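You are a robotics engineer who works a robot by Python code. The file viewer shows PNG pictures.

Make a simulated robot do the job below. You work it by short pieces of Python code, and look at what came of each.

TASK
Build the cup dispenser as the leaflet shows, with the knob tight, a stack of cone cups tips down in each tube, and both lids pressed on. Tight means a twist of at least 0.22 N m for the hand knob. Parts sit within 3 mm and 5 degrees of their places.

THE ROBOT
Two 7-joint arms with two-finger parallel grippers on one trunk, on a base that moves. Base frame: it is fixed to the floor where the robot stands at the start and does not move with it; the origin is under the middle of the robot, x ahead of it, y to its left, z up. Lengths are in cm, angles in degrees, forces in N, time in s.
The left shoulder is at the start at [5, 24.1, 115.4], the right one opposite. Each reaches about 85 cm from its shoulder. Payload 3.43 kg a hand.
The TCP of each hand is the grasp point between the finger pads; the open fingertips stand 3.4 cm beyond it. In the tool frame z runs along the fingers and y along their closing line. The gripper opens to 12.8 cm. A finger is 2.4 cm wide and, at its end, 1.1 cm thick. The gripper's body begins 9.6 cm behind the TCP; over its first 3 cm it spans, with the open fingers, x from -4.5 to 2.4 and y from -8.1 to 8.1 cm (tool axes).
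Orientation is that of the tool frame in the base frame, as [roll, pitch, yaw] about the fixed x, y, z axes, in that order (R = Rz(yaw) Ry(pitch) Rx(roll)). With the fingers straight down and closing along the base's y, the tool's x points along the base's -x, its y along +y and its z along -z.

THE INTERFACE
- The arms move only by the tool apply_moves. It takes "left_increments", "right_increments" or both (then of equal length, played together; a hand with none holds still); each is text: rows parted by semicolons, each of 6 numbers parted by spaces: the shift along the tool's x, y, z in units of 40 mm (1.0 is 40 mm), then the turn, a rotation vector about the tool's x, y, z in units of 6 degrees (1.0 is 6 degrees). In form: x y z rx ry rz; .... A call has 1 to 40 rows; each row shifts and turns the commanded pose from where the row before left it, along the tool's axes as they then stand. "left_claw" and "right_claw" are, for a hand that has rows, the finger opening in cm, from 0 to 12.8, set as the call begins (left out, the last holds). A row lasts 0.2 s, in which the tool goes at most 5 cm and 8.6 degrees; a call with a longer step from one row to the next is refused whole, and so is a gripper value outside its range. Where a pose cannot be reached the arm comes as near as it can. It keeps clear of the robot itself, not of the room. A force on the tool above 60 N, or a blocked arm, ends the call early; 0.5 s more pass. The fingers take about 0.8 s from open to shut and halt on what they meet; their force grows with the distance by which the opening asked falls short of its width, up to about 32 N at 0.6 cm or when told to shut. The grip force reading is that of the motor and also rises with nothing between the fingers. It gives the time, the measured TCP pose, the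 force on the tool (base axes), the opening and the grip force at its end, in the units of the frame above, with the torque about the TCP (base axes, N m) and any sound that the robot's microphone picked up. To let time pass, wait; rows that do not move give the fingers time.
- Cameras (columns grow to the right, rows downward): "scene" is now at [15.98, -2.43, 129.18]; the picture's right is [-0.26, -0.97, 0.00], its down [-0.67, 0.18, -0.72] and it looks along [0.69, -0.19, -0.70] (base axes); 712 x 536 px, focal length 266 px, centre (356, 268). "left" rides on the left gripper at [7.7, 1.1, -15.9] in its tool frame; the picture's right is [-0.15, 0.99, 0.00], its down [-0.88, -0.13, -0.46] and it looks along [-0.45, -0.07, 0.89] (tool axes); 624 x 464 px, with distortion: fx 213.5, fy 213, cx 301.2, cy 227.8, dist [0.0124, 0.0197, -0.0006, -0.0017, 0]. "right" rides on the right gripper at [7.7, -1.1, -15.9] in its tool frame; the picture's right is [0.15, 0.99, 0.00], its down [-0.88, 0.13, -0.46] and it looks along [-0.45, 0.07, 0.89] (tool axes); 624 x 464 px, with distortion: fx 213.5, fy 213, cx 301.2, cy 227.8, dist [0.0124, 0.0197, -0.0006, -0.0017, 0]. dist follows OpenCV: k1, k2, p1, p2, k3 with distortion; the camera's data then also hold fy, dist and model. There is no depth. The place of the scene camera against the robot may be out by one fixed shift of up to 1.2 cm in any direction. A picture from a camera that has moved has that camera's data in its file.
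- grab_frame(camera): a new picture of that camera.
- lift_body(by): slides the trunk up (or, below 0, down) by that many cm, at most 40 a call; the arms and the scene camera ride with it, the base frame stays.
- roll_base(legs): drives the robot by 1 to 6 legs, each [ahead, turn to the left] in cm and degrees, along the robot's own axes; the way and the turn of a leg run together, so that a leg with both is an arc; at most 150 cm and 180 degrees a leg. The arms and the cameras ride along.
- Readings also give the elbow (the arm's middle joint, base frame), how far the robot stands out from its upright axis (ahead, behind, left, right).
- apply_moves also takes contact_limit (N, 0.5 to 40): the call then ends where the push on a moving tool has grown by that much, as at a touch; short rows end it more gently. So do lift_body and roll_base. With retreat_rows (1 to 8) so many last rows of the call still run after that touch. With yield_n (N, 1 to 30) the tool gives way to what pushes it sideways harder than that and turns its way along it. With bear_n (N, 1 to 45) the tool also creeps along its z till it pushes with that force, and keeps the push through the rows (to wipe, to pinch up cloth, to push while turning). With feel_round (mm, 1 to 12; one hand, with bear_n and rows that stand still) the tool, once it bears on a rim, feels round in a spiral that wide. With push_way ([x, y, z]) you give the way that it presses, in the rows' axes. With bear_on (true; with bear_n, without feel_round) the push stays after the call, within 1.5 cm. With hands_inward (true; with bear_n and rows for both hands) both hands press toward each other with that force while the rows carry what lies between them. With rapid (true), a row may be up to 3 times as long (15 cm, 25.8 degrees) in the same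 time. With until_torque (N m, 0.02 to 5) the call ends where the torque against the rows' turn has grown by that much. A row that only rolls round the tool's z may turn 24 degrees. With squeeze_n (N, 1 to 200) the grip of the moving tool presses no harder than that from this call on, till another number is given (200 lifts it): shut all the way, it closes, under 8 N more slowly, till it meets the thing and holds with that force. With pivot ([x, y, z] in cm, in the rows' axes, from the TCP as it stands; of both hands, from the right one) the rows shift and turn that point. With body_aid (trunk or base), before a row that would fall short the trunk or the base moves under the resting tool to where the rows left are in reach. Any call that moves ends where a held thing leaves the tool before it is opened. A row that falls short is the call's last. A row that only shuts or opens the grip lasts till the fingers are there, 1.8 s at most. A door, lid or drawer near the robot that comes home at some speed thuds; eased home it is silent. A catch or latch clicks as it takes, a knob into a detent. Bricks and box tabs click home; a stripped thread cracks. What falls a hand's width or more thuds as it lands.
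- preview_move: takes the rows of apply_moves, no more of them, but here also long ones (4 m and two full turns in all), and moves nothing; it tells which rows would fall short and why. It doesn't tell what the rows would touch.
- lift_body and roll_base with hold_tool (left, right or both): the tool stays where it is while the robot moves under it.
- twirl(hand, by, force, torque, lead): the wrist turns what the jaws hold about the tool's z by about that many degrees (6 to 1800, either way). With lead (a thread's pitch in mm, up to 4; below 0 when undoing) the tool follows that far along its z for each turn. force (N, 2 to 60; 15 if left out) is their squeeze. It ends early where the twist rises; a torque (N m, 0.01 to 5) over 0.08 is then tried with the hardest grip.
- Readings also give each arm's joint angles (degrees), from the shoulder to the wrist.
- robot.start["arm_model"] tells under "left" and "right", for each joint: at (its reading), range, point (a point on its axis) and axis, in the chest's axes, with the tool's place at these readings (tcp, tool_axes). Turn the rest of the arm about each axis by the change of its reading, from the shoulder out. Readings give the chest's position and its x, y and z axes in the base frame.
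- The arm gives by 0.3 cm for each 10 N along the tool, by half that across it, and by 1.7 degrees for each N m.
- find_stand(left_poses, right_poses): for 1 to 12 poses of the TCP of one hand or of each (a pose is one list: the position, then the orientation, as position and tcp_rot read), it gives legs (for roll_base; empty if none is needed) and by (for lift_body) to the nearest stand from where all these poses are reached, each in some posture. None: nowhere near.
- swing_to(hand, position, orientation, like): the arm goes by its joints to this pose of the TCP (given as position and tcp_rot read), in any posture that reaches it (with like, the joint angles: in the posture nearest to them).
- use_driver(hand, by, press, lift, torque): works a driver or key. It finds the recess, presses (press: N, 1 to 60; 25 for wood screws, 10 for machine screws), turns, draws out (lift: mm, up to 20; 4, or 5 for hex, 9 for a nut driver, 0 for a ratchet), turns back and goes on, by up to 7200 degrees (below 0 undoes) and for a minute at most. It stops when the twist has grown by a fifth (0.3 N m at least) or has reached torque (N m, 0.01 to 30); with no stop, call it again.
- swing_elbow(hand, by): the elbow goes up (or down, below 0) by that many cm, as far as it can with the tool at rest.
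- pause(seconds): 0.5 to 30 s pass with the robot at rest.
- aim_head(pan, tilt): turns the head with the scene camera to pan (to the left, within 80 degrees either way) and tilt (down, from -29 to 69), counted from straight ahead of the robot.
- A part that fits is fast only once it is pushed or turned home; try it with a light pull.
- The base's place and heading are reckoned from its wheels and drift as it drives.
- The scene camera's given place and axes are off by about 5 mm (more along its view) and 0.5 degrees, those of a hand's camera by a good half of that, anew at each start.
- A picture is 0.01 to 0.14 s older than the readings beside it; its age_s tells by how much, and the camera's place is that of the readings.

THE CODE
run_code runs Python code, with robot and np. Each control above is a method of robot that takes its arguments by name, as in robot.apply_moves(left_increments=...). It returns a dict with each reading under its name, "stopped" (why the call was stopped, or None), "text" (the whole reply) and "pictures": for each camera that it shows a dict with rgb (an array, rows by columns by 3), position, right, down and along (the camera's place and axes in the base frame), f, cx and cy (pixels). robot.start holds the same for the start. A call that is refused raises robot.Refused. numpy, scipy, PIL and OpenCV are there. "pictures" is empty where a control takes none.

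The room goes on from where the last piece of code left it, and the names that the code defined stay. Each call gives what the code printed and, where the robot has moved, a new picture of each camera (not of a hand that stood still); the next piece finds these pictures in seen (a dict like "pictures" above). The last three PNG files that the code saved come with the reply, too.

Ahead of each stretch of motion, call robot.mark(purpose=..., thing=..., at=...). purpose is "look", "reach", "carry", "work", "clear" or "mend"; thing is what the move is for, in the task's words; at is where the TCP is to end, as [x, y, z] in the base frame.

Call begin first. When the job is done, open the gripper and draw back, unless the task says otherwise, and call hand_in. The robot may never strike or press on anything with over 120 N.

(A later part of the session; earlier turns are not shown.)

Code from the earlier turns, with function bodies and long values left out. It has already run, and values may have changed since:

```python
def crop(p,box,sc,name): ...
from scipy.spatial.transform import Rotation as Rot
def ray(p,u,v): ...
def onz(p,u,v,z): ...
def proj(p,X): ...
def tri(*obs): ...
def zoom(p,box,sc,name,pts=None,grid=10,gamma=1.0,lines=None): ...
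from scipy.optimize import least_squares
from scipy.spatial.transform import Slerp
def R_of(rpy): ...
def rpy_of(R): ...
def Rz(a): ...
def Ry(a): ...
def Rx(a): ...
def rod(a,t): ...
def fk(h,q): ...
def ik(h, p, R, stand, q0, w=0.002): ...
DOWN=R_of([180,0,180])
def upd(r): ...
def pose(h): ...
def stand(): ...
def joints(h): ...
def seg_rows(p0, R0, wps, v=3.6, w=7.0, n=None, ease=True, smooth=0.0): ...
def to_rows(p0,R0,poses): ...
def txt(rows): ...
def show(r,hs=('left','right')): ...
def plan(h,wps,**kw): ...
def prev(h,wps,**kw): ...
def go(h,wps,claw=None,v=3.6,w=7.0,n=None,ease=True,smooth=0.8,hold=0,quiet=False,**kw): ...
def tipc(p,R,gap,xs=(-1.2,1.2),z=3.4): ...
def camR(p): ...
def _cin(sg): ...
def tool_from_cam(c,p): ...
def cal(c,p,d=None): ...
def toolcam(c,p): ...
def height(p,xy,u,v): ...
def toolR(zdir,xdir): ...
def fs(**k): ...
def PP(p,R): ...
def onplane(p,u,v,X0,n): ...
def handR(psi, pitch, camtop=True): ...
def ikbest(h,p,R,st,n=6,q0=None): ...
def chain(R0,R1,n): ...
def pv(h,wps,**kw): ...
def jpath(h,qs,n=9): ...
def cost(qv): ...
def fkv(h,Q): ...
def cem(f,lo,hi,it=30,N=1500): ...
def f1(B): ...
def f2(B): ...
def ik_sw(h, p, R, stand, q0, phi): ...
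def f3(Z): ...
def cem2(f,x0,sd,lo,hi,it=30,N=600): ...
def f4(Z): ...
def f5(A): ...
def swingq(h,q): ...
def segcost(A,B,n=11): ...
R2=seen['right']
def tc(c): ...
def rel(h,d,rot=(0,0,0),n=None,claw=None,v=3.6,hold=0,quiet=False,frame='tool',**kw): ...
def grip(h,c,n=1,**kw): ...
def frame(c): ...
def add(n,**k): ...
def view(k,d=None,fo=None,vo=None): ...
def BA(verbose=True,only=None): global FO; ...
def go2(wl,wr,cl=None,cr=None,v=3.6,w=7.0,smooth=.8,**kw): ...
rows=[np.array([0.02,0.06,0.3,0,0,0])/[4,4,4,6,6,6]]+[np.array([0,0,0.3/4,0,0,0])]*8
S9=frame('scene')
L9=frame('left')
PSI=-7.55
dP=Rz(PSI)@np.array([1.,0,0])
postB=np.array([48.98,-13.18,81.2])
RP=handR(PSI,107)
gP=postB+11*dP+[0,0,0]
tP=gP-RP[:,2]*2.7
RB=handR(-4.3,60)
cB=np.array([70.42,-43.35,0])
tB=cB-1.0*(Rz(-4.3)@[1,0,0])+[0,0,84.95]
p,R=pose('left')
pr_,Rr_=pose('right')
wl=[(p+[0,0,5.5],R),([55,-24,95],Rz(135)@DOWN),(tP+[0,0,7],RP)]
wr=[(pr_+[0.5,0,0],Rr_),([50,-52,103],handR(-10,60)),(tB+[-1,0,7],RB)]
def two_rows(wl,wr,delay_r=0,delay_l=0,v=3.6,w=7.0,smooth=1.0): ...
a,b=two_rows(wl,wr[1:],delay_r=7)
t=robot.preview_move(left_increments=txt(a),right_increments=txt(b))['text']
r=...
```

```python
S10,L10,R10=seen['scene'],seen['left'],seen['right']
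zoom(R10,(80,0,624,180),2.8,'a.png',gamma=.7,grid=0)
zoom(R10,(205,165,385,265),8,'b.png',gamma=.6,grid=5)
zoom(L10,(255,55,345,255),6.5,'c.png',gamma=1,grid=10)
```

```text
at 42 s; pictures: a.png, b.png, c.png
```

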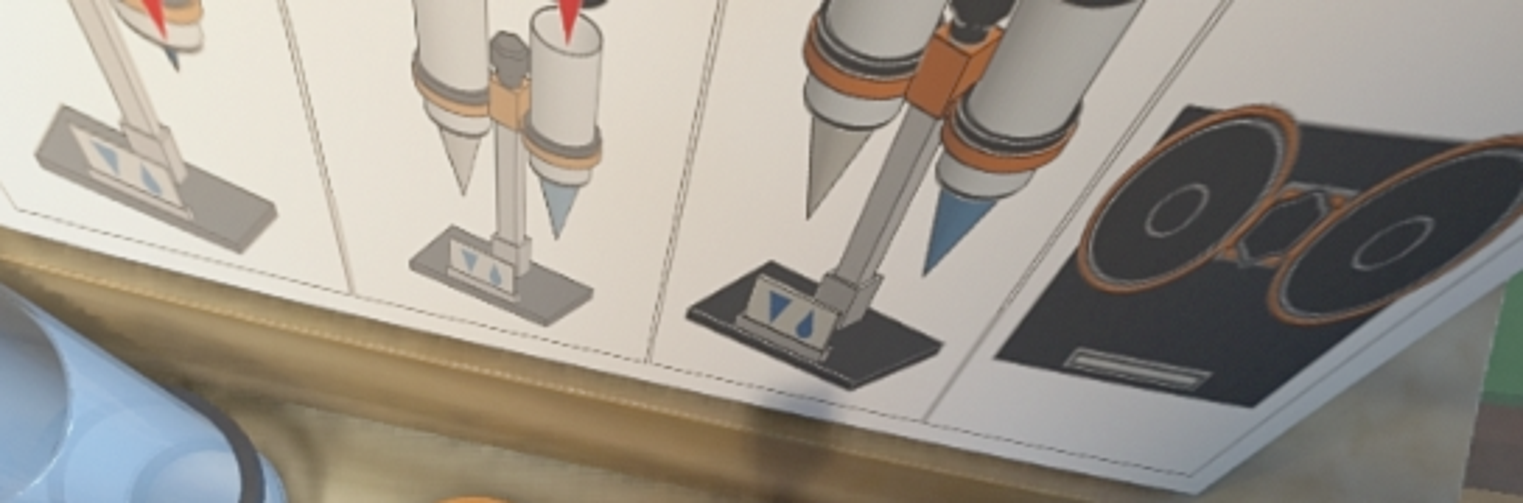

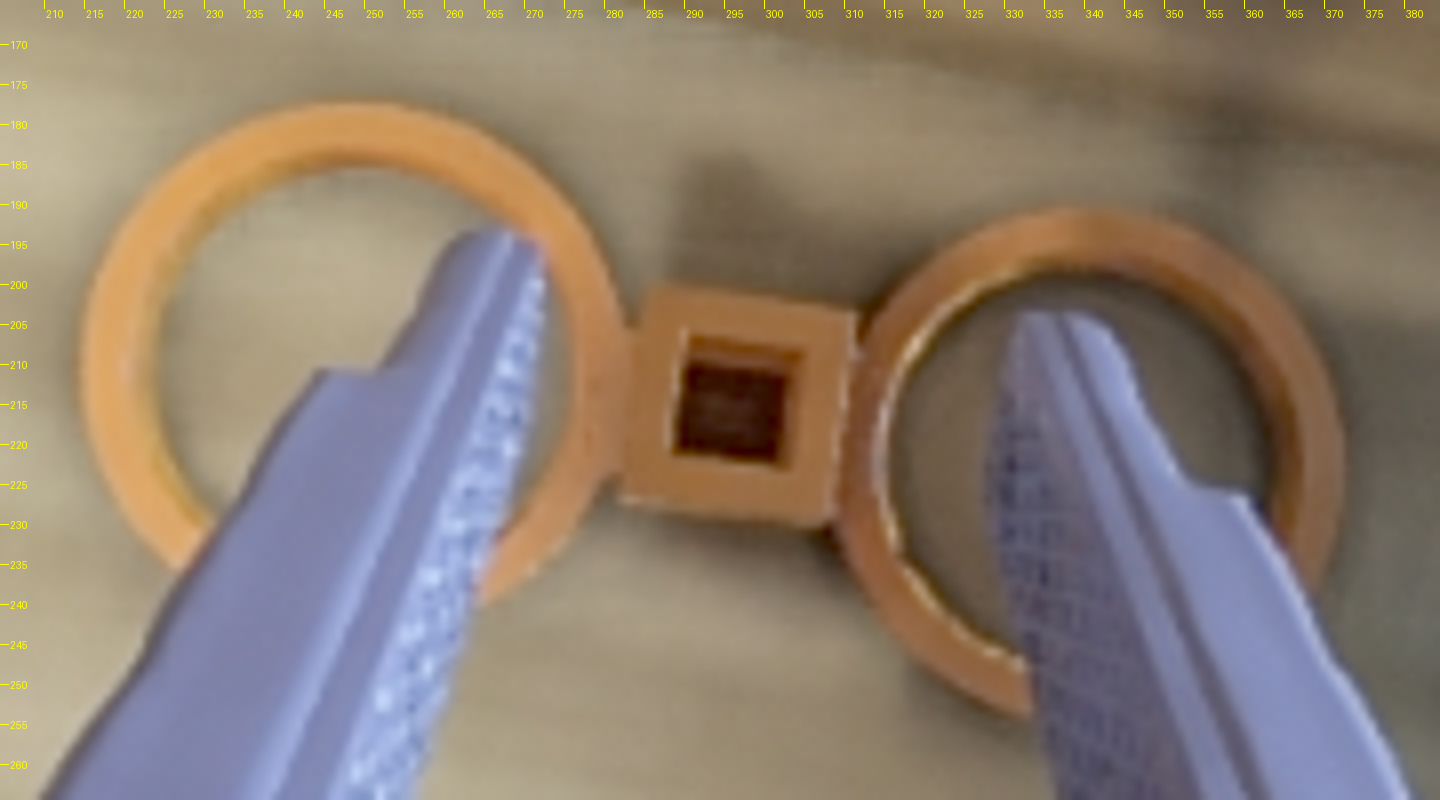

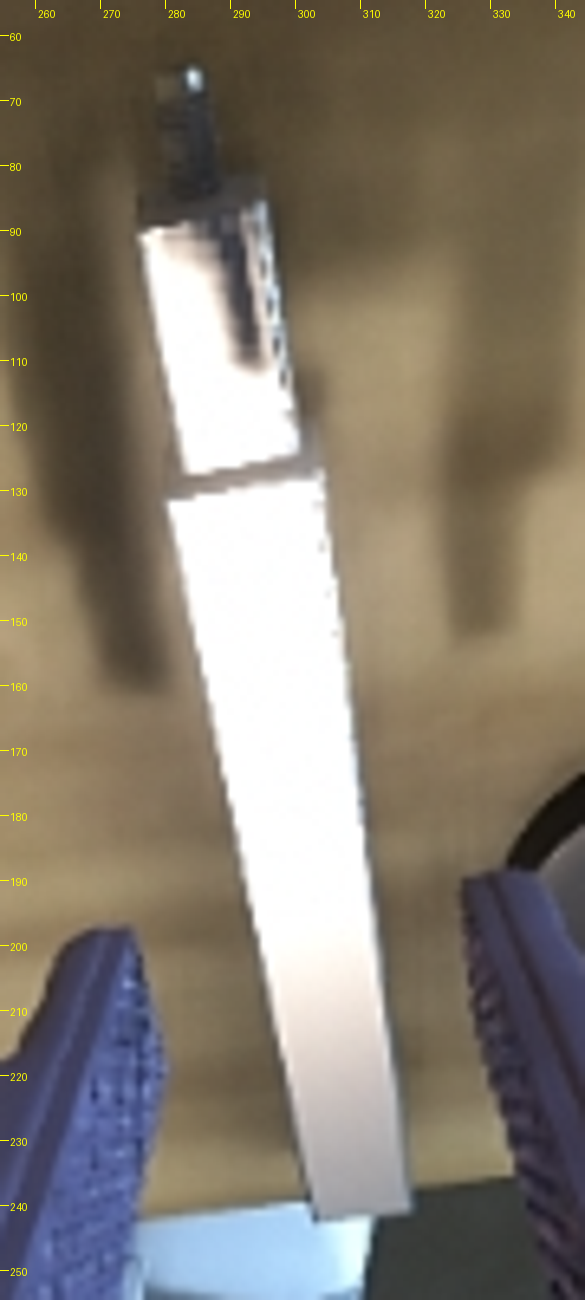

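```python
Rc=cal('right',R10); Lc=cal('left',L10)
K=np.array([onz(Rc,u,v,83.46) for u,v in[(284.6,199.6),(311.8,203.6),(308.7,230.8),(281.5,227.2)]]); print(K,K.mean(0))
H=np.array([onz(Rc,u,v,83.46) for u,v in[(290.3,206.2),(305.2,208.3),(303.3,223.5),(288.3,221.4)]]); print(H,H.mean(0))
def circ(p,uvs,z):
    P=np.array([onz(p,u,v,z)[:2] for u,v in uvs]); A=np.c_[2*P,np.ones(len(P))]; s_=np.linalg.lstsq(A,(P**2).sum(1),rcond=None)[0]
    r_=np.sqrt(s_[2]+s_[:2]@s_[:2]); return s_[:2],round(float(r_),2),round(float(np.abs(np.linalg.norm(P-s_[:2],axis=1)-r_).max()),2)
a=circ(Rc,[(248,177.2),(214.5,211),(226,235),(270,235),(281,201),(224,187),(272,187)],81.1); b=circ(Rc,[(341,190.6),(372.5,222),(368,238),(332,254),(313,236),(320,198),(363,199)],81.1); print(a,b,np.degrees(np.arctan2(*(a[0]-b[0]))))
print('inner',circ(Rc,[(248,185.4),(224.2,211),(231,228.5),(276,213),(268,193)],80.1))
pp=np.array([onz(Lc,u,v,z) for u,v,z in[(280.1,131.5,82.4),(304.4,127.7,82.4),(302.9,242.2,82.4),(318,240.9,82.4),(275.8,90.3,82.1),(295.6,87,82.1),(283.3,127.6,82.1),(300.7,124.7,82.1),(282.2,64.7,81.0)]]); print(pp)
d=(pp[0]+pp[1]-pp[2]-pp[3])/2; print(np.linalg.norm(d),np.degrees(np.arctan2(d[1],d[0])),(pp[2]+pp[3])/2)
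for c,P in(('left',L10),('right',R10)): a,B=tool_from_cam(c,P); print(a,rpy_of(B),pose(c)[0])
```

```text
[[ 72.35 -41.79  83.46]
 [ 72.06 -45.15  83.46]
 [ 68.68 -44.92  83.46]
 [ 68.95 -41.59  83.46]] [ 70.51 -43.36  83.46]
[[ 71.58 -42.52  83.46]
 [ 71.43 -44.36  83.46]
 [ 69.55 -44.22  83.46]
 [ 69.7  -42.38  83.46]] [ 70.57 -43.37  83.46]
(array([ 71.12, -37.14]), 4.35, 0.04) (array([ 70.15, -49.53]), 4.35, 0.12) 4.445016090594297
inner (array([ 71.12, -37.18]), 3.47, 0.04)
[[ 65.11 -14.17  82.4 ]
 [ 64.8  -16.48  82.4 ]
 [ 49.19 -12.1   82.4 ]
 [ 48.78 -14.3   82.4 ]
 [ 68.28 -14.91  82.1 ]
 [ 68.05 -16.6   82.1 ]
 [ 65.26 -14.54  82.1 ]
 [ 65.05 -16.2   82.1 ]
 [ 69.61 -15.93  81.  ]]
16.107710255849735 -7.584151483956427 [ 48.99 -13.2   82.4 ]
[ 60.8  -14.77  90.61] [-179.85   17.01   -7.45] [ 60.73 -14.66  90.59]
[ 68.71 -43.33  92.18] [-179.91  -29.92   -4.58] [ 68.51 -43.22  91.98]
at 42 s; pictures: none, as the robot has not moved
```

```python
p,R=pose('left'); pr_,Rr_=pose('right')
r=go2([(p+[-0.13,0.02,-6.65],R)],[(pr_+[0.84,0.05,-3.5],Rr_),(pr_+[0.84,0.05,-7.08],Rr_)],v=2.0,contact_limit=None) if False else None
a=plan('left',[(p+[-0.13,0.02,-6.65],R)],n=6); b=plan('right',[(pr_+[0.84,0.05,-3.5],Rr_),(pr_+[0.84,0.05,-7.08],Rr_)],n=6,smooth=.5)
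r=upd(robot.apply_moves(left_increments=txt(a),right_increments=txt(b))); show(r)
L11a,R11a=frame('left'),frame('right')
if not r['stopped'] and np.linalg.norm(r['left_wrist_force'])<4 and np.linalg.norm(r['right_wrist_force'])<4:
    z=txt([np.zeros(6)]*2)
    r=upd(robot.apply_moves(left_increments=z,right_increments=z,left_claw=0,right_claw=0,squeeze_n=200)); show(r)
L11,R11=frame('left'),frame('right')
zoom(R11,(175,155,425,285),5.5,'a.png',gamma=.6,grid=10)
zoom(L11,(245,55,355,285),5.5,'b.png',gamma=1,grid=10)
```

```text
t 44.0 stopped: None
left [60.62, -14.66, 83.84] [-179.8, 17.2, -7.5] F [-0.6, 0.8, -0.2] T [0.0, -0.01, 0.02] gap 4.6 0.0 q [91.3, 53.1, -108.6, 104.4, -76.4, 76.8, 75.2] elb [64.13, 12.93, 115.26]
right [69.4, -43.39, 84.93] [-179.9, -30.1, -4.7] F [0.4, -0.4, -0.3] T [0.01, 0.02, -0.01] gap 5.47 0.1 q [78.6, 7.0, -91.2, 66.6, 63.7, -57.6, -144.7] elb [29.63, -52.84, 109.15]
   left joints allow a turn about the tool's z of : [250.0, -100.0]
   right joints allow a turn about the tool's z of : [340.0, -30.0]
   stand [15.99, -11.12, -35.6] [15.96, -11.49, 115.53]
t 45.1 stopped: None
left [60.65, -14.7, 83.86] [-179.8, 17.2, -7.5] F [0.7, -0.5, 0.5] T [0.01, 0.04, 0.04] gap 2.35 32.6 q [91.3, 53.1, -108.5, 104.3, -76.4, 76.8, 75.2] elb [64.13, 12.93, 115.26]
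right [69.39, -43.37, 84.92] [-179.8, -30.0, -4.4] F [-0.5, 1.0, 0.5] T [0.0, -0.04, 0.03] gap 3.21 32.3 q [78.5, 7.0, -91.2, 66.6, 63.9, -57.5, -145.1] elb [29.63, -52.84, 109.15]
   left_mean force : [0.2, -0.45, -0.15]
   right_mean force : [-0.08, -0.2, 0.13]
   left joints allow a turn about the tool's z of : [250.0, -100.0]
   right joints allow a turn about the tool's z of : [340.0, -30.0]
   stand [15.99, -11.12, -35.6] [15.96, -11.49, 115.53]
at 45 s; pictures: scene, right, left, a.png, b.png
```

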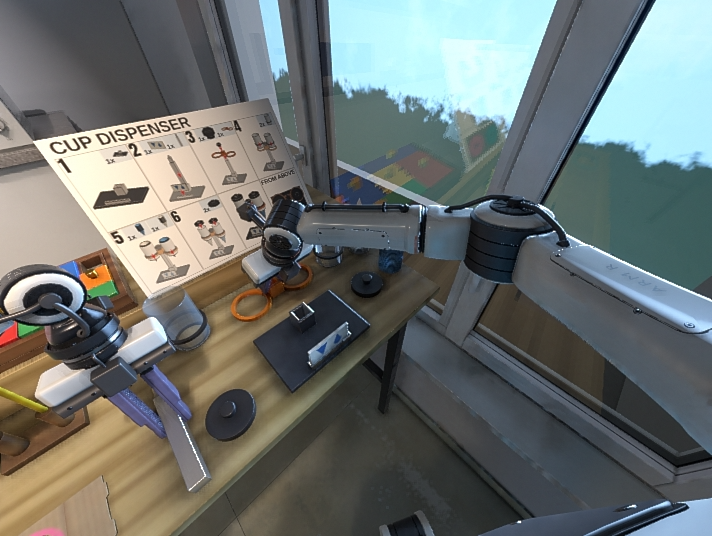

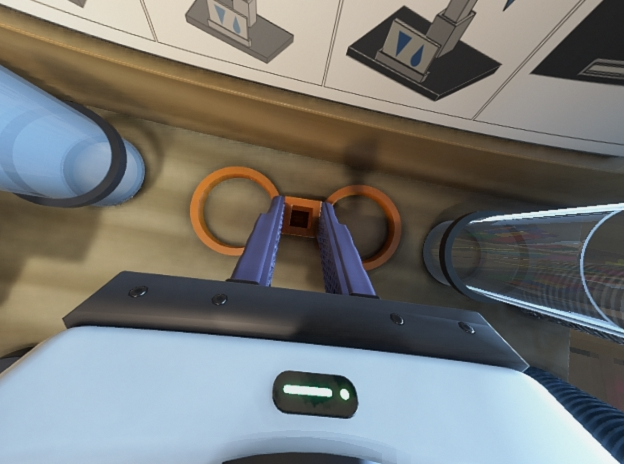

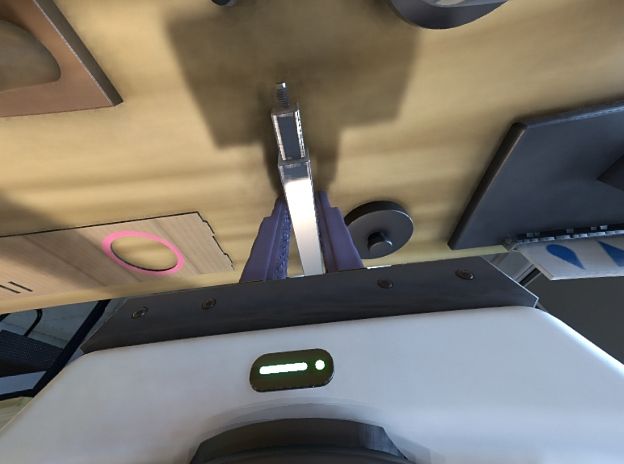

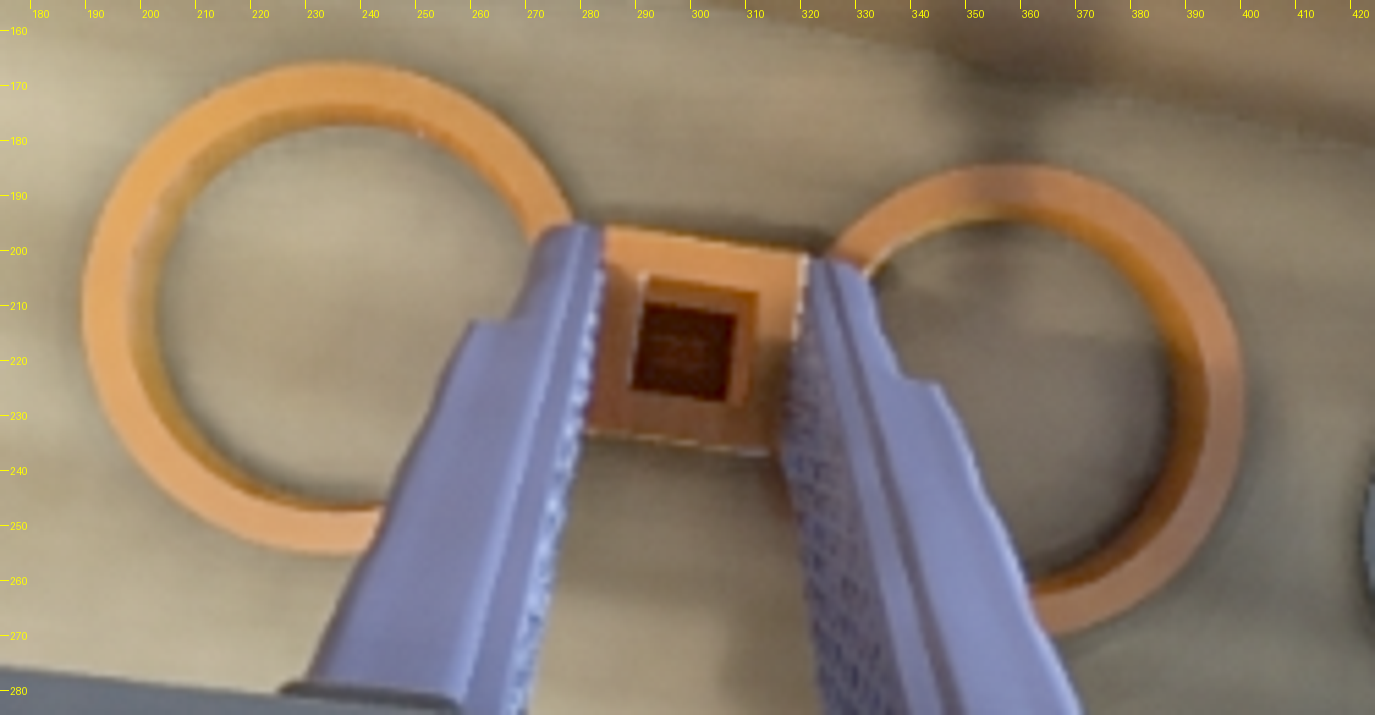

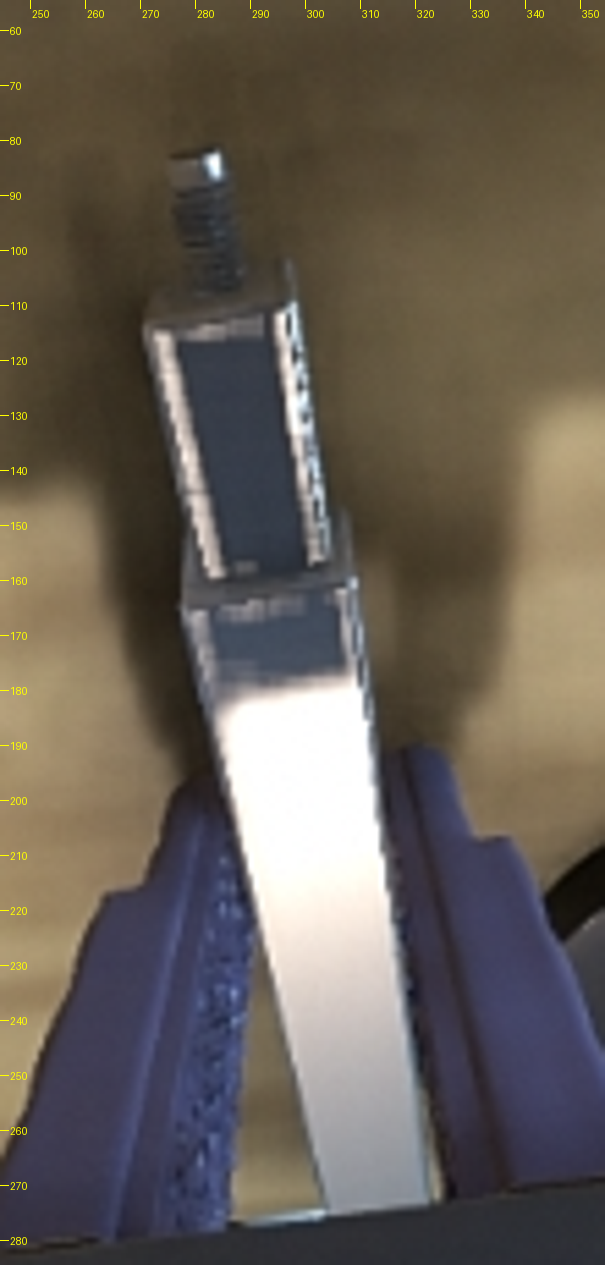

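```python
pL,RL=pose('left'); pR,RR=pose('right')
pL=(pL+tool_from_cam('left',L11)[0])/2; pR=(pR+tool_from_cam('right',R11)[0])/2; print(pL,pR)
RL=Rot.from_matrix([RL,tool_from_cam('left',L11)[1]]).mean().as_matrix(); RR=Rot.from_matrix([RR,tool_from_cam('right',R11)[1]]).mean().as_matrix()
Lc=cal('left',L11); print([onz(Lc,u,v,z) for u,v,z in[(277.3,164.8,82.4),(309.3,160.2,82.4),(270.7,113.3,82.1),(298.3,109.3,82.1),(280.5,82.2,80.9)]])
Rc=cal('right',R11); H=np.array([onz(Rc,u,v,83.46) for u,v in[(291.5,204.6),(312.5,207.6),(310,228.2),(289.2,225.2)]]); print(H,H.mean(0))
post_t=RL.T@(np.array([48.99,-13.2,81.2])-pL); post_t[1]=0
Rpost_t=RL.T@toolR(Rz(-7.58)@[1,0,0],[0,0,-1]); print(post_t,Rpost_t)
brk_t=RR.T@(np.r_[H.mean(0)[:2],80.06]-pR); Rbrk_t=RR.T@Rz(-4.45); print(brk_t,Rbrk_t)
SOCK=np.array([57.09,-40.85])
Rins=handR(PSI-90,17.15)
tI=np.r_[SOCK,86.6]-Rins@post_t; print(tI)
p,R=pose('left')
sl=Slerp([0,1],Rot.from_matrix([R,Rins]))
wl=[(p+[0,0,4],R),([60,-17,97],sl(.3).as_matrix()),([59,-26,103],sl(.7).as_matrix()),(tI+[0,0,3],Rins),(tI,Rins)]
for a,B in seg_rows(p,R,wl,smooth=1)[::2]: print(a.round(1),(a+B@post_t).round(1),(a+B@[10.6,1,-17]).round(1),(a+B@[0,8.1,-11]).round(1),(a+B@[0,-8.1,-11]).round(1))
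pr_,Rr_=pose('right')
wr=[(pr_+[-.5,0,7],Rr_),([62,-46,103],handR(-6,60)),([49,-57,108],handR(PSI,60))]
a,b=two_rows(wl,wr)
t=robot.preview_move(left_increments=txt(a),right_increments=txt(b))['text']; print(len(a),t)
```

```text
[ 60.74 -14.84  83.83] [ 69.38 -43.36  85.  ]
[array([ 65.31, -14.44,  82.4 ]), array([ 64.99, -16.73,  82.4 ]), array([ 68.52, -15.17,  82.1 ]), array([ 68.26, -16.87,  82.1 ]), array([ 69.65, -16.18,  80.9 ])]
[[ 71.34 -42.55  83.46]
 [ 71.19 -44.44  83.46]
 [ 69.33 -44.31  83.46]
 [ 69.49 -42.45  83.46]] [ 70.33 -43.44  83.46]
[-10.56   0.     6.  ] [[ 0.29  0.    0.96]
 [ 0.   -1.    0.  ]
 [ 0.96  0.   -0.29]]
[-1.64  0.01  4.75] [[ 0.87  0.    0.5 ]
 [ 0.   -1.   -0.  ]
 [ 0.5   0.   -0.87]]
[ 57.43 -38.25  98.46]
[ 60.6 -14.7  85.1] [ 48.9 -13.1  82.4] [ 75.5 -17.7  98.2] [ 62.8 -23.2  95.5] [64.9 -7.1 95.6]
[ 60.5 -15.1  89.4] [ 49. -13.  86.] [ 74.5 -18.1 103.5] [ 61.6 -22.9 100.5] [64.8 -7.1 99.6]
[ 60.3 -15.9  92.8] [ 49.6 -13.   87.8] [ 72.2 -18.4 108.7] [ 59.1 -22.  104.9] [ 64.5  -7.  102.2]
[ 60.1 -16.9  96. ] [ 50.5 -13.4  89.4] [ 69.8 -18.2 113.5] [ 56.8 -20.8 108.7] [ 64.5  -7.2 104.6]
[ 59.8 -18.8  98.2] [ 51.5 -15.3  90. ] [ 67.3 -18.7 116.8] [ 54.7 -20.3 110.8] [ 64.7  -8.5 105.8]
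[ 59.5 -21.3  99.9] [ 52.7 -18.1  90.3] [ 65.1 -19.2 119. ] [ 53.  -20.1 111.8] [ 65.  -10.7 106.4]
[ 59.2 -23.8 101.5] [ 54.  -21.3  90.9] [ 63.  -19.4 120.7] [ 51.7 -20.  112.3] [ 65.4 -13.  107.1]
[ 58.9 -26.7 102.7] [ 55.2 -25.3  91.2] [ 61.3 -19.9 121.4] [ 50.9 -20.3 111.8] [ 65.9 -16.  107.5]
[ 58.4 -31.  102.4] [ 56.1 -31.   90.4] [ 59.7 -21.7 120.1] [ 50.5 -22.4 109.4] [ 66.3 -20.7 106.4]
[ 57.8 -35.5 101.8] [ 56.8 -37.1  89.8] [ 58.6 -23.7 118. ] [ 50.5 -25.  106.5] [ 66.7 -25.7 105.3]
[ 57.4 -38.3  99.7] [ 57.1 -40.8  87.8] [ 58.2 -25.1 114.8] [ 50.8 -26.8 102.9] [ 66.8 -28.9 102.9]
22 every row is in reach
at 45 s; pictures: scene
```

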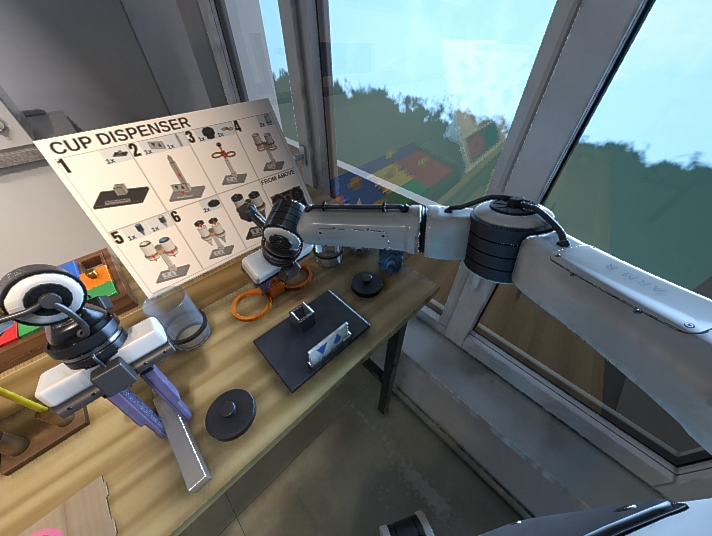

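```python
robot.mark(purpose='carry',thing='post',at=[float(x) for x in tI+[0,0,-5.3]])
r=upd(robot.apply_moves(left_increments=txt(a),right_increments=txt(b))); show(r)
S12,L12,R12=frame('scene'),frame('left'),frame('right')
uv=proj(cal('right',R12),[57.1,-40.9,87])[0].astype(int); print(uv)
zoom(R12,(uv[0]-70,uv[1]-50,uv[0]+40,uv[1]+40),11,'a.png',gamma=.6,grid=5)
zoom(S12,(270,270,340,345),13,'b.png',gamma=.6,grid=5)
zoom(L12,(245,55,355,285),5.5,'c.png',gamma=.7,grid=10)
```

```text
t 50.2 stopped: None
left [57.52, -38.37, 98.49] [-179.9, -72.7, -97.5] F [-0.6, 0.5, -4.1] T [0.1, -0.01, 0.0] gap 2.35 31.8 q [80.0, 53.8, -96.9, 117.2, -126.6, 7.5, 25.0] elb [63.77, 13.23, 111.24]
right [49.07, -56.69, 108.19] [179.8, -30.0, -7.7] F [-0.6, 0.0, -0.6] T [0.01, 0.03, -0.01] gap 3.21 31.9 q [99.1, 49.4, -76.3, 105.4, 86.6, -82.0, -150.6] elb [10.4, -64.72, 119.04]
   left joints allow a turn about the tool's z of : [230.0, -210.0]
   right joints allow a turn about the tool's z of : [320.0, -20.0]
   stand [15.99, -11.12, -35.6] [16.01, -11.57, 115.19]
[201 188]
at 50 s; pictures: scene, right, left, a.png, b.png, c.png
```

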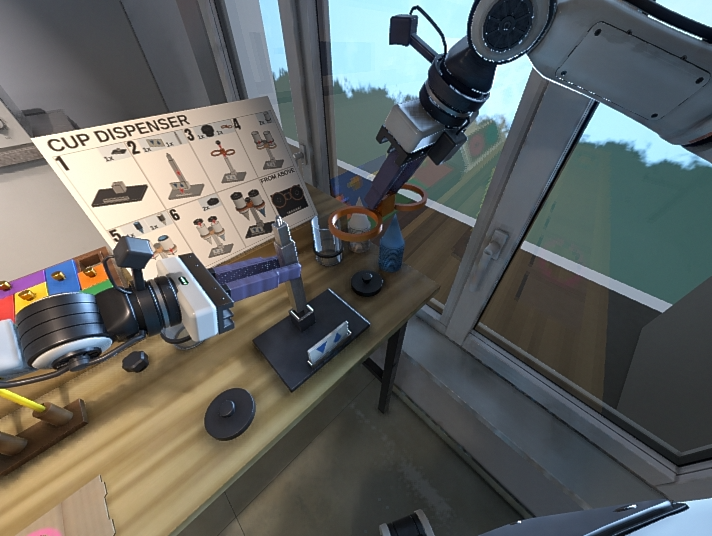

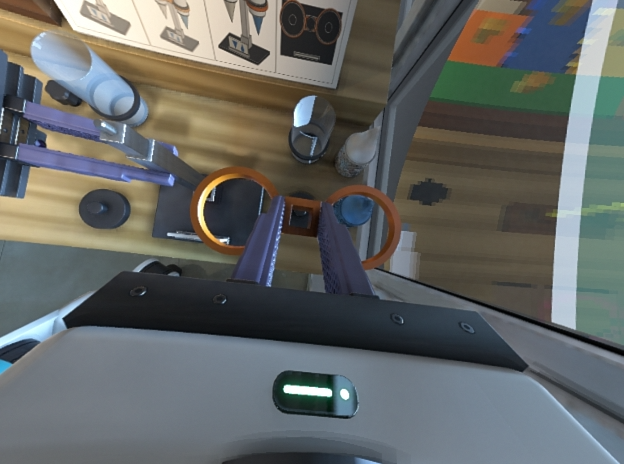

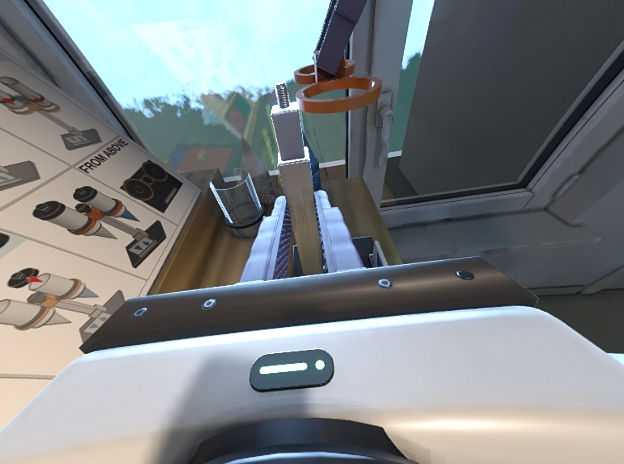

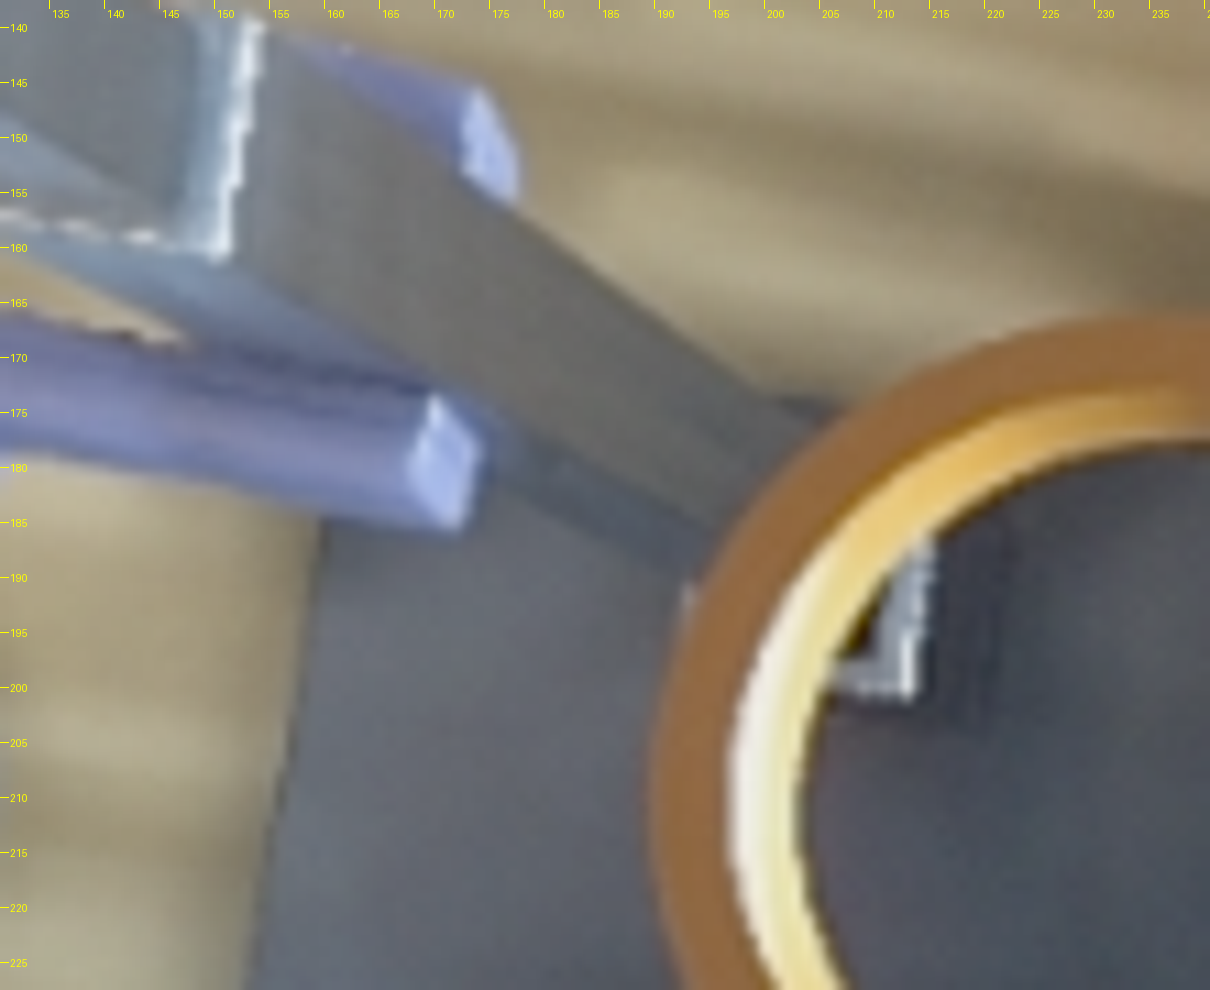

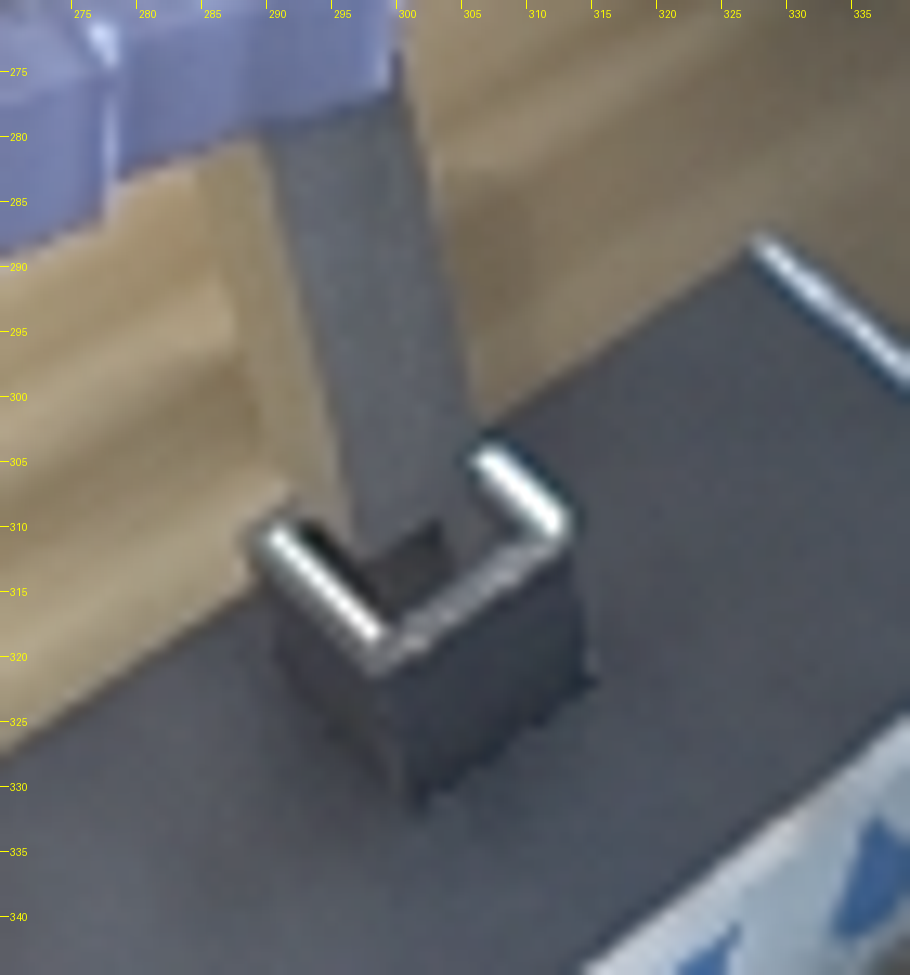

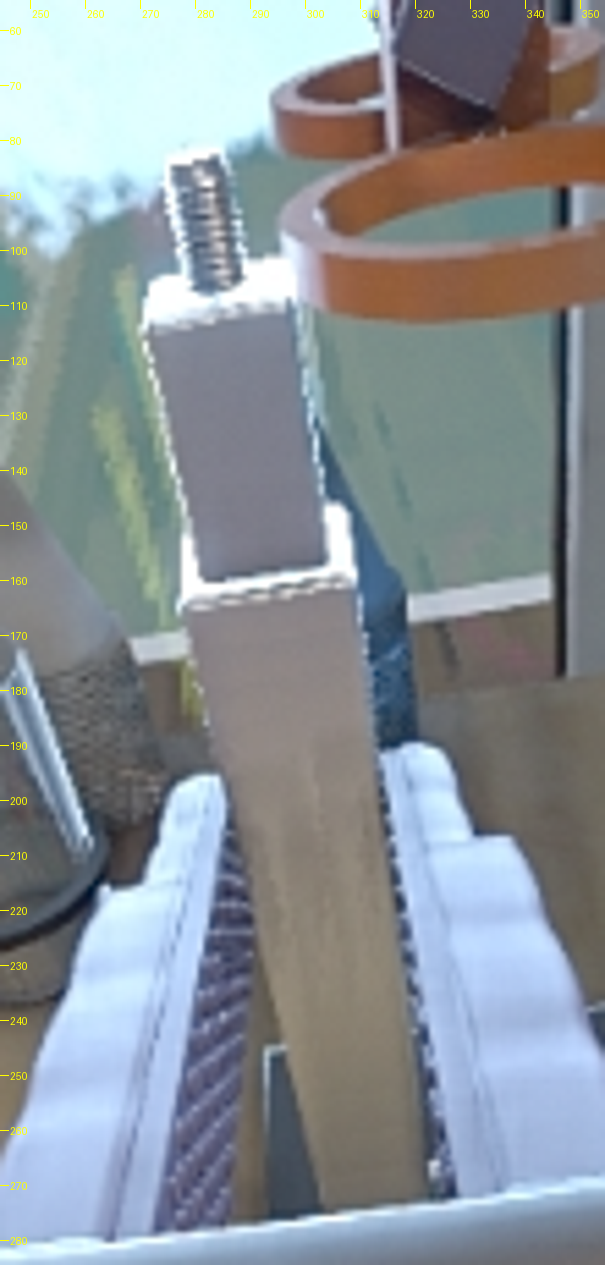

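```python
def sq(c,hw,z,psi=PSI): return np.array([np.r_[c[:2],z]+Rz(psi)@[sx*hw,sy*hw,0] for sx,sy in((-1,-1),(1,-1),(1,1),(-1,1),(-1,-1))])
def postlines(cam,c,z0,z1=16.1):
    a,b=sq(c,1.2,z0),sq(c,1.2,z0+z1); return [proj(cam,a),proj(cam,b)]+[proj(cam,np.linspace(a[i],b[i],5)) for i in range(4)]
p,R=pose('left'); print(p+R@post_t, tool_from_cam('left',L12)[0]+R@post_t, R@Rpost_t)
Sx=cal('scene',S12); Rx_=cal('right',R12)
zoom(S12,(270,215,330,340),11,'a.png',gamma=.6,grid=5,lines=postlines(Sx,SOCK,86.6)+[proj(Sx,sq(SOCK,1.87,85.42))])
zoom(R12,(95,110,225,210),10,'b.png',gamma=.6,grid=5,lines=postlines(Rx_,SOCK,86.6)+[proj(Rx_,sq(SOCK,1.87,85.42))])
```

```text
[ 57.19 -40.94  86.62] [ 57.43 -41.11  86.78] [[-0.13  0.99 -0.  ]
 [-0.99 -0.13 -0.  ]
 [-0.    0.    1.  ]]
at 50 s; pictures: a.png, b.png
```

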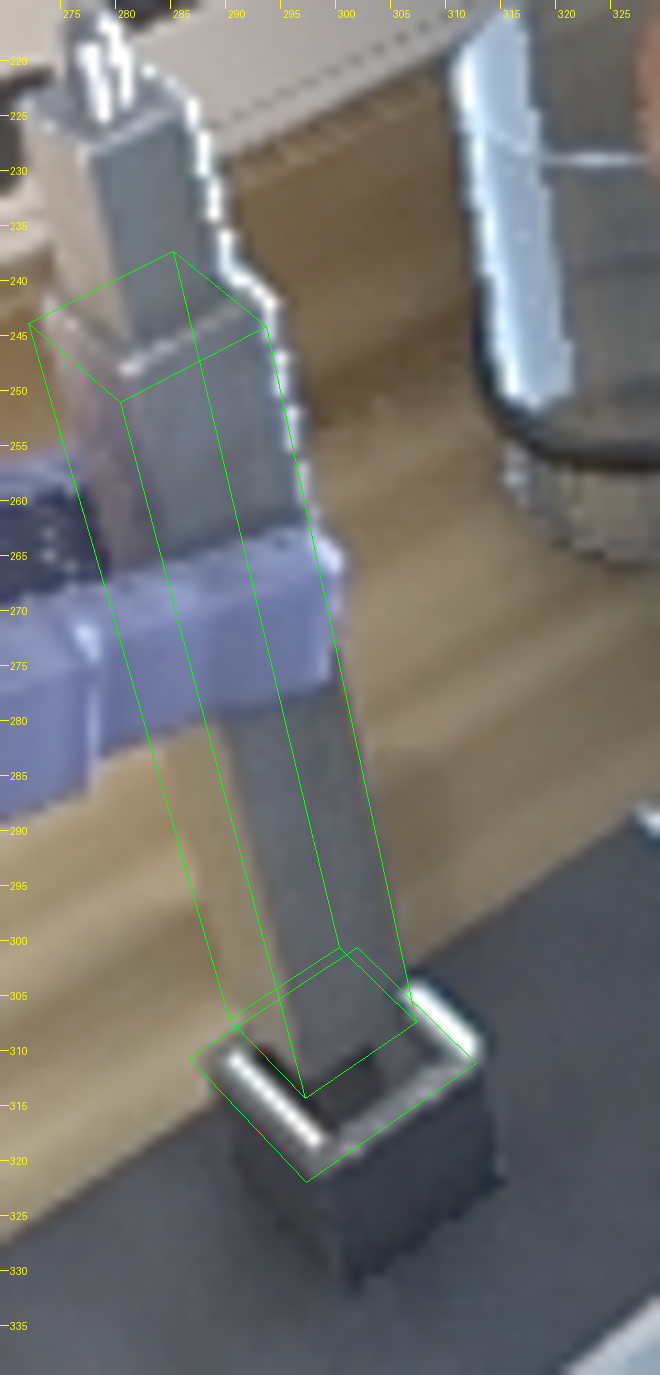

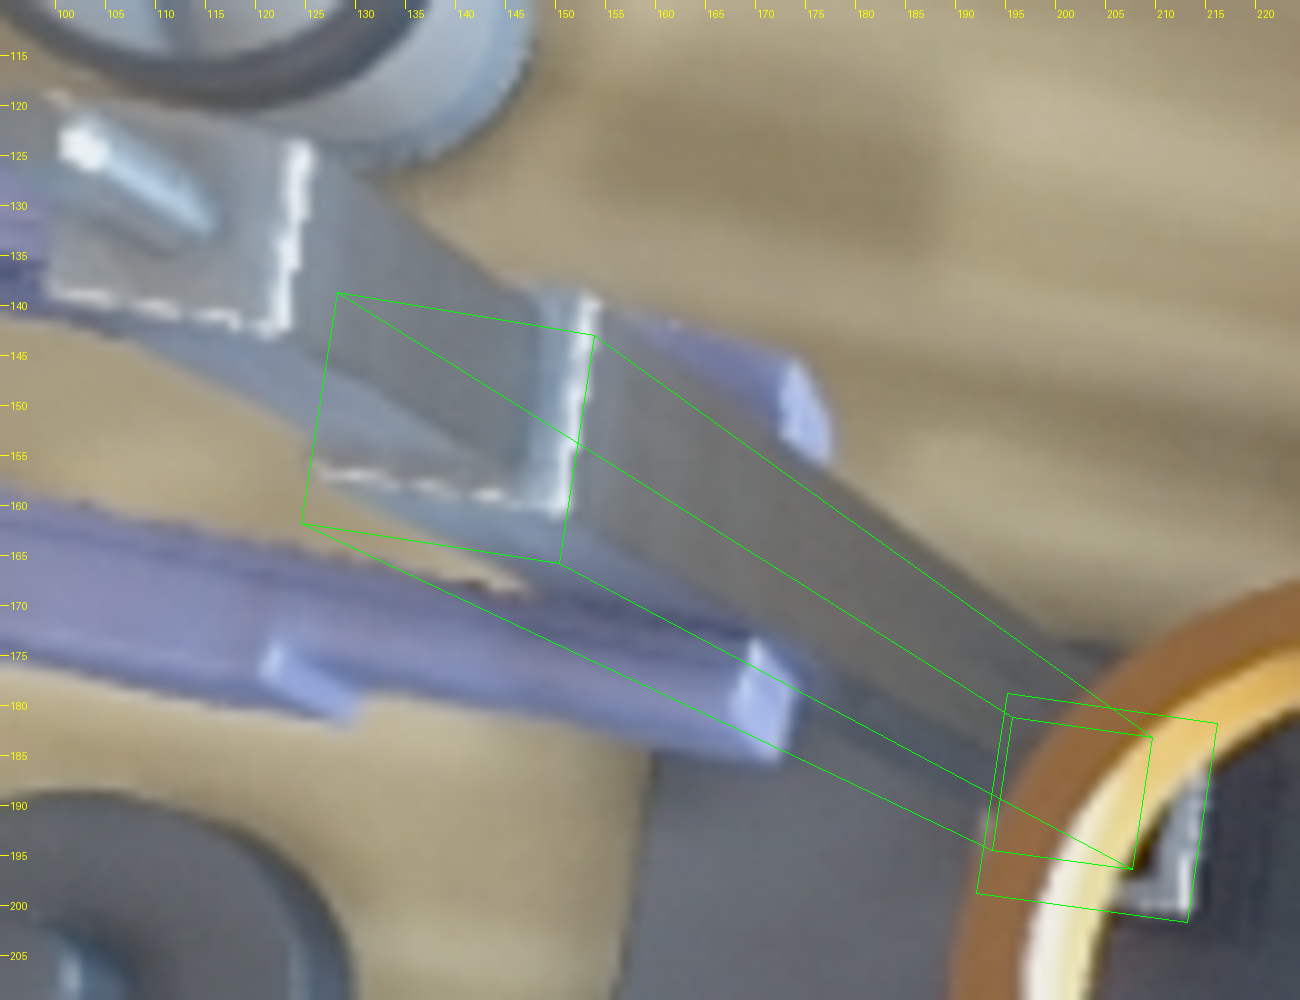

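```python
def corner(c,hw,z,sx,sy,psi=PSI): return np.r_[c[:2],z]+Rz(psi)@[sx*hw,sy*hw,0]
def shifted(cam,d): q=dict(cam); q['position']=cam['position']+d; return q
def f(x):
    r=[]
    for cam,d,po,so in((Rx_,x[3:6],[((-1,-1),(150.8,161.2)),((1,-1),(154.3,138.5)),((-1,1),(125.6,157))],[((-1,-1),(213.6,201))]),(Sx,x[6:9],[((-1,1),(280.7,248.7)),((-1,-1),(294.5,242.3)),((1,1),(273.2,242))],[((-1,1),(298.4,321.4)),((-1,-1),(313,310.3))])):
        C=shifted(cam,d)
        for sg,uv in po: r+=list((proj(C,corner(SOCK+x[:2],1.18,102.75+x[2],*sg))[0]-uv)/.5)
        for sg,uv in so: r+=list((proj(C,corner(SOCK,1.87,85.42,*sg))[0]-uv)/.5)
        r+=list(d/.15)
    return np.r_[r,x[2]/.2]
o=least_squares(f,np.zeros(9)); print(o.x,o.fun)
```

```text
[ 0.25 -0.15  0.04 -0.15  0.03 -0.09  0.02  0.18  0.  ] [ 0.33 -0.07  0.29  0.23 -0.32  0.32 -0.67 -0.26 -1.    0.17 -0.58  0.69
  0.29 -0.95 -0.4  -0.65 -0.26 -0.51  0.15  1.12  0.71  0.11  1.19  0.03
  0.21]
at 50 s; pictures: none, as the robot has not moved
```

```python
def wrows(h,ds):
    p,R=pose(h); return [np.r_[R.T@np.array(d,float)/4,0,0,0] for d in ds]
ds=[[-0.17,0.11,-0.25],[-0.08,0.05,-0.35]]+[[0,0,-0.35]]*4+[[0,0,-0.45]]*9
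r=upd(robot.apply_moves(left_increments=txt(wrows('left',ds)),contact_limit=7)); show(r,('left',))
p,R=pose('left'); print(p+R@post_t)
S13=frame('scene'); zoom(S13,(270,215,330,340),8,'a.png',gamma=.6,grid=5)
```

```text
t 53.7 stopped: stopped in row 15 (left hand): the force on the tool changed by as much as was asked; the commanded pose now lies on the row's line, as far along as the tool got
left [57.27, -38.18, 93.39] [-179.8, -73.0, -97.4] F [0.5, -1.0, -0.1] T [-0.06, 0.02, -0.01] gap 2.35 32.2 q [67.5, 52.6, -91.5, 114.1, -132.3, 5.7, 22.1] elb [62.77, 13.39, 107.38]
   left joints allow a turn about the tool's z of : [220.0, -220.0]
   stopped in row 15 (left hand) : the force on the tool changed by as much as was asked; the commanded pose now lies on the row's line, as far along as the tool got
   stand [15.99, -11.12, -35.6] [15.98, -11.56, 115.18]
[ 56.95 -40.81  81.53]
at 54 s; pictures: scene, left, a.png
```

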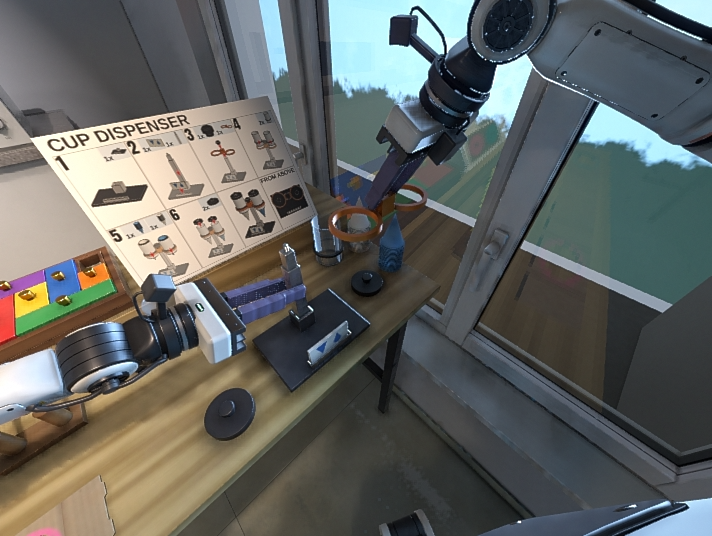

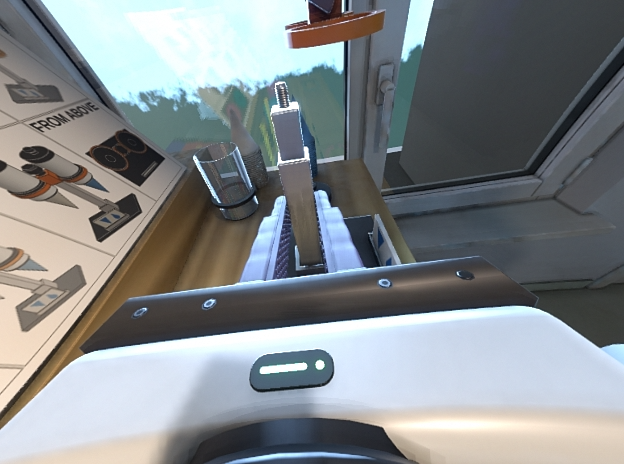

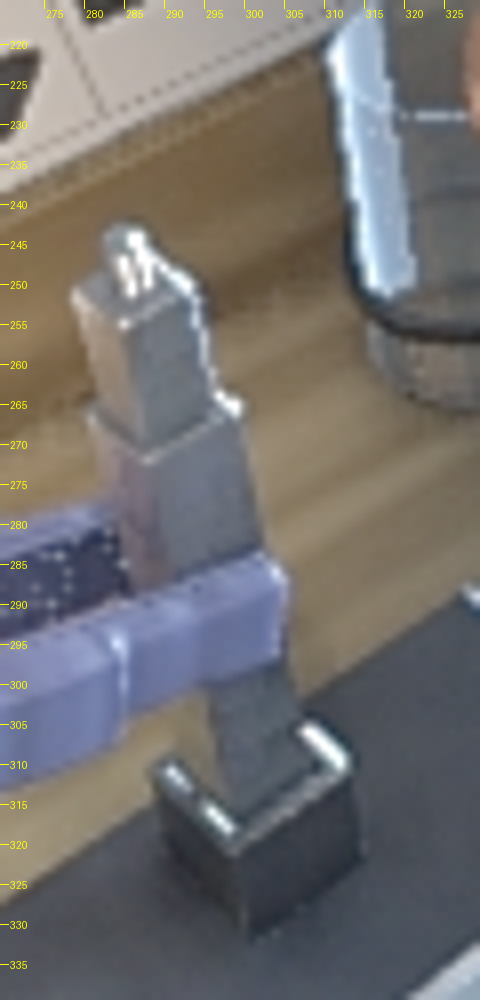

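```python
robot.mark(purpose='work',thing='post',at=[57.3,-38.2,93.3])
p,R=pose('left')
r=upd(robot.apply_moves(left_increments=txt([np.zeros(6)]*6),bear_n=14,push_way=[float(x) for x in R.T@[0,0,-1]])); show(r,('left',))
p,R=pose('left'); print(p+R@post_t)
L13=frame('left'); zoom(L13,(245,55,355,285),4,'a.png',gamma=.7,grid=10)
zoom(R2,(315,42,355,88),20,'b.png',gamma=.5,grid=5)
zoom(frame('scene'),(115,342,157,382),20,'c.png',gamma=.5,grid=5)
```

```text
t 55.2 stopped: None
left [57.23, -38.15, 93.38] [-178.9, -73.2, -98.4] F [2.0, 2.4, 10.7] T [0.15, 0.02, -0.04] gap 2.35 32.2 q [67.3, 52.6, -91.5, 113.9, -132.3, 5.2, 21.7] elb [63.08, 13.47, 107.02]
   left_mean force : [1.3, 2.22, 9.21]
   right_mean force : [0.04, 0.11, -0.81]
   left joints allow a turn about the tool's z of : [220.0, -220.0]
   stand [15.99, -11.12, -35.6] [15.87, -11.37, 115.04]
[ 56.95 -40.83  81.53]
at 55 s; pictures: scene, a.png, b.png, c.png
```

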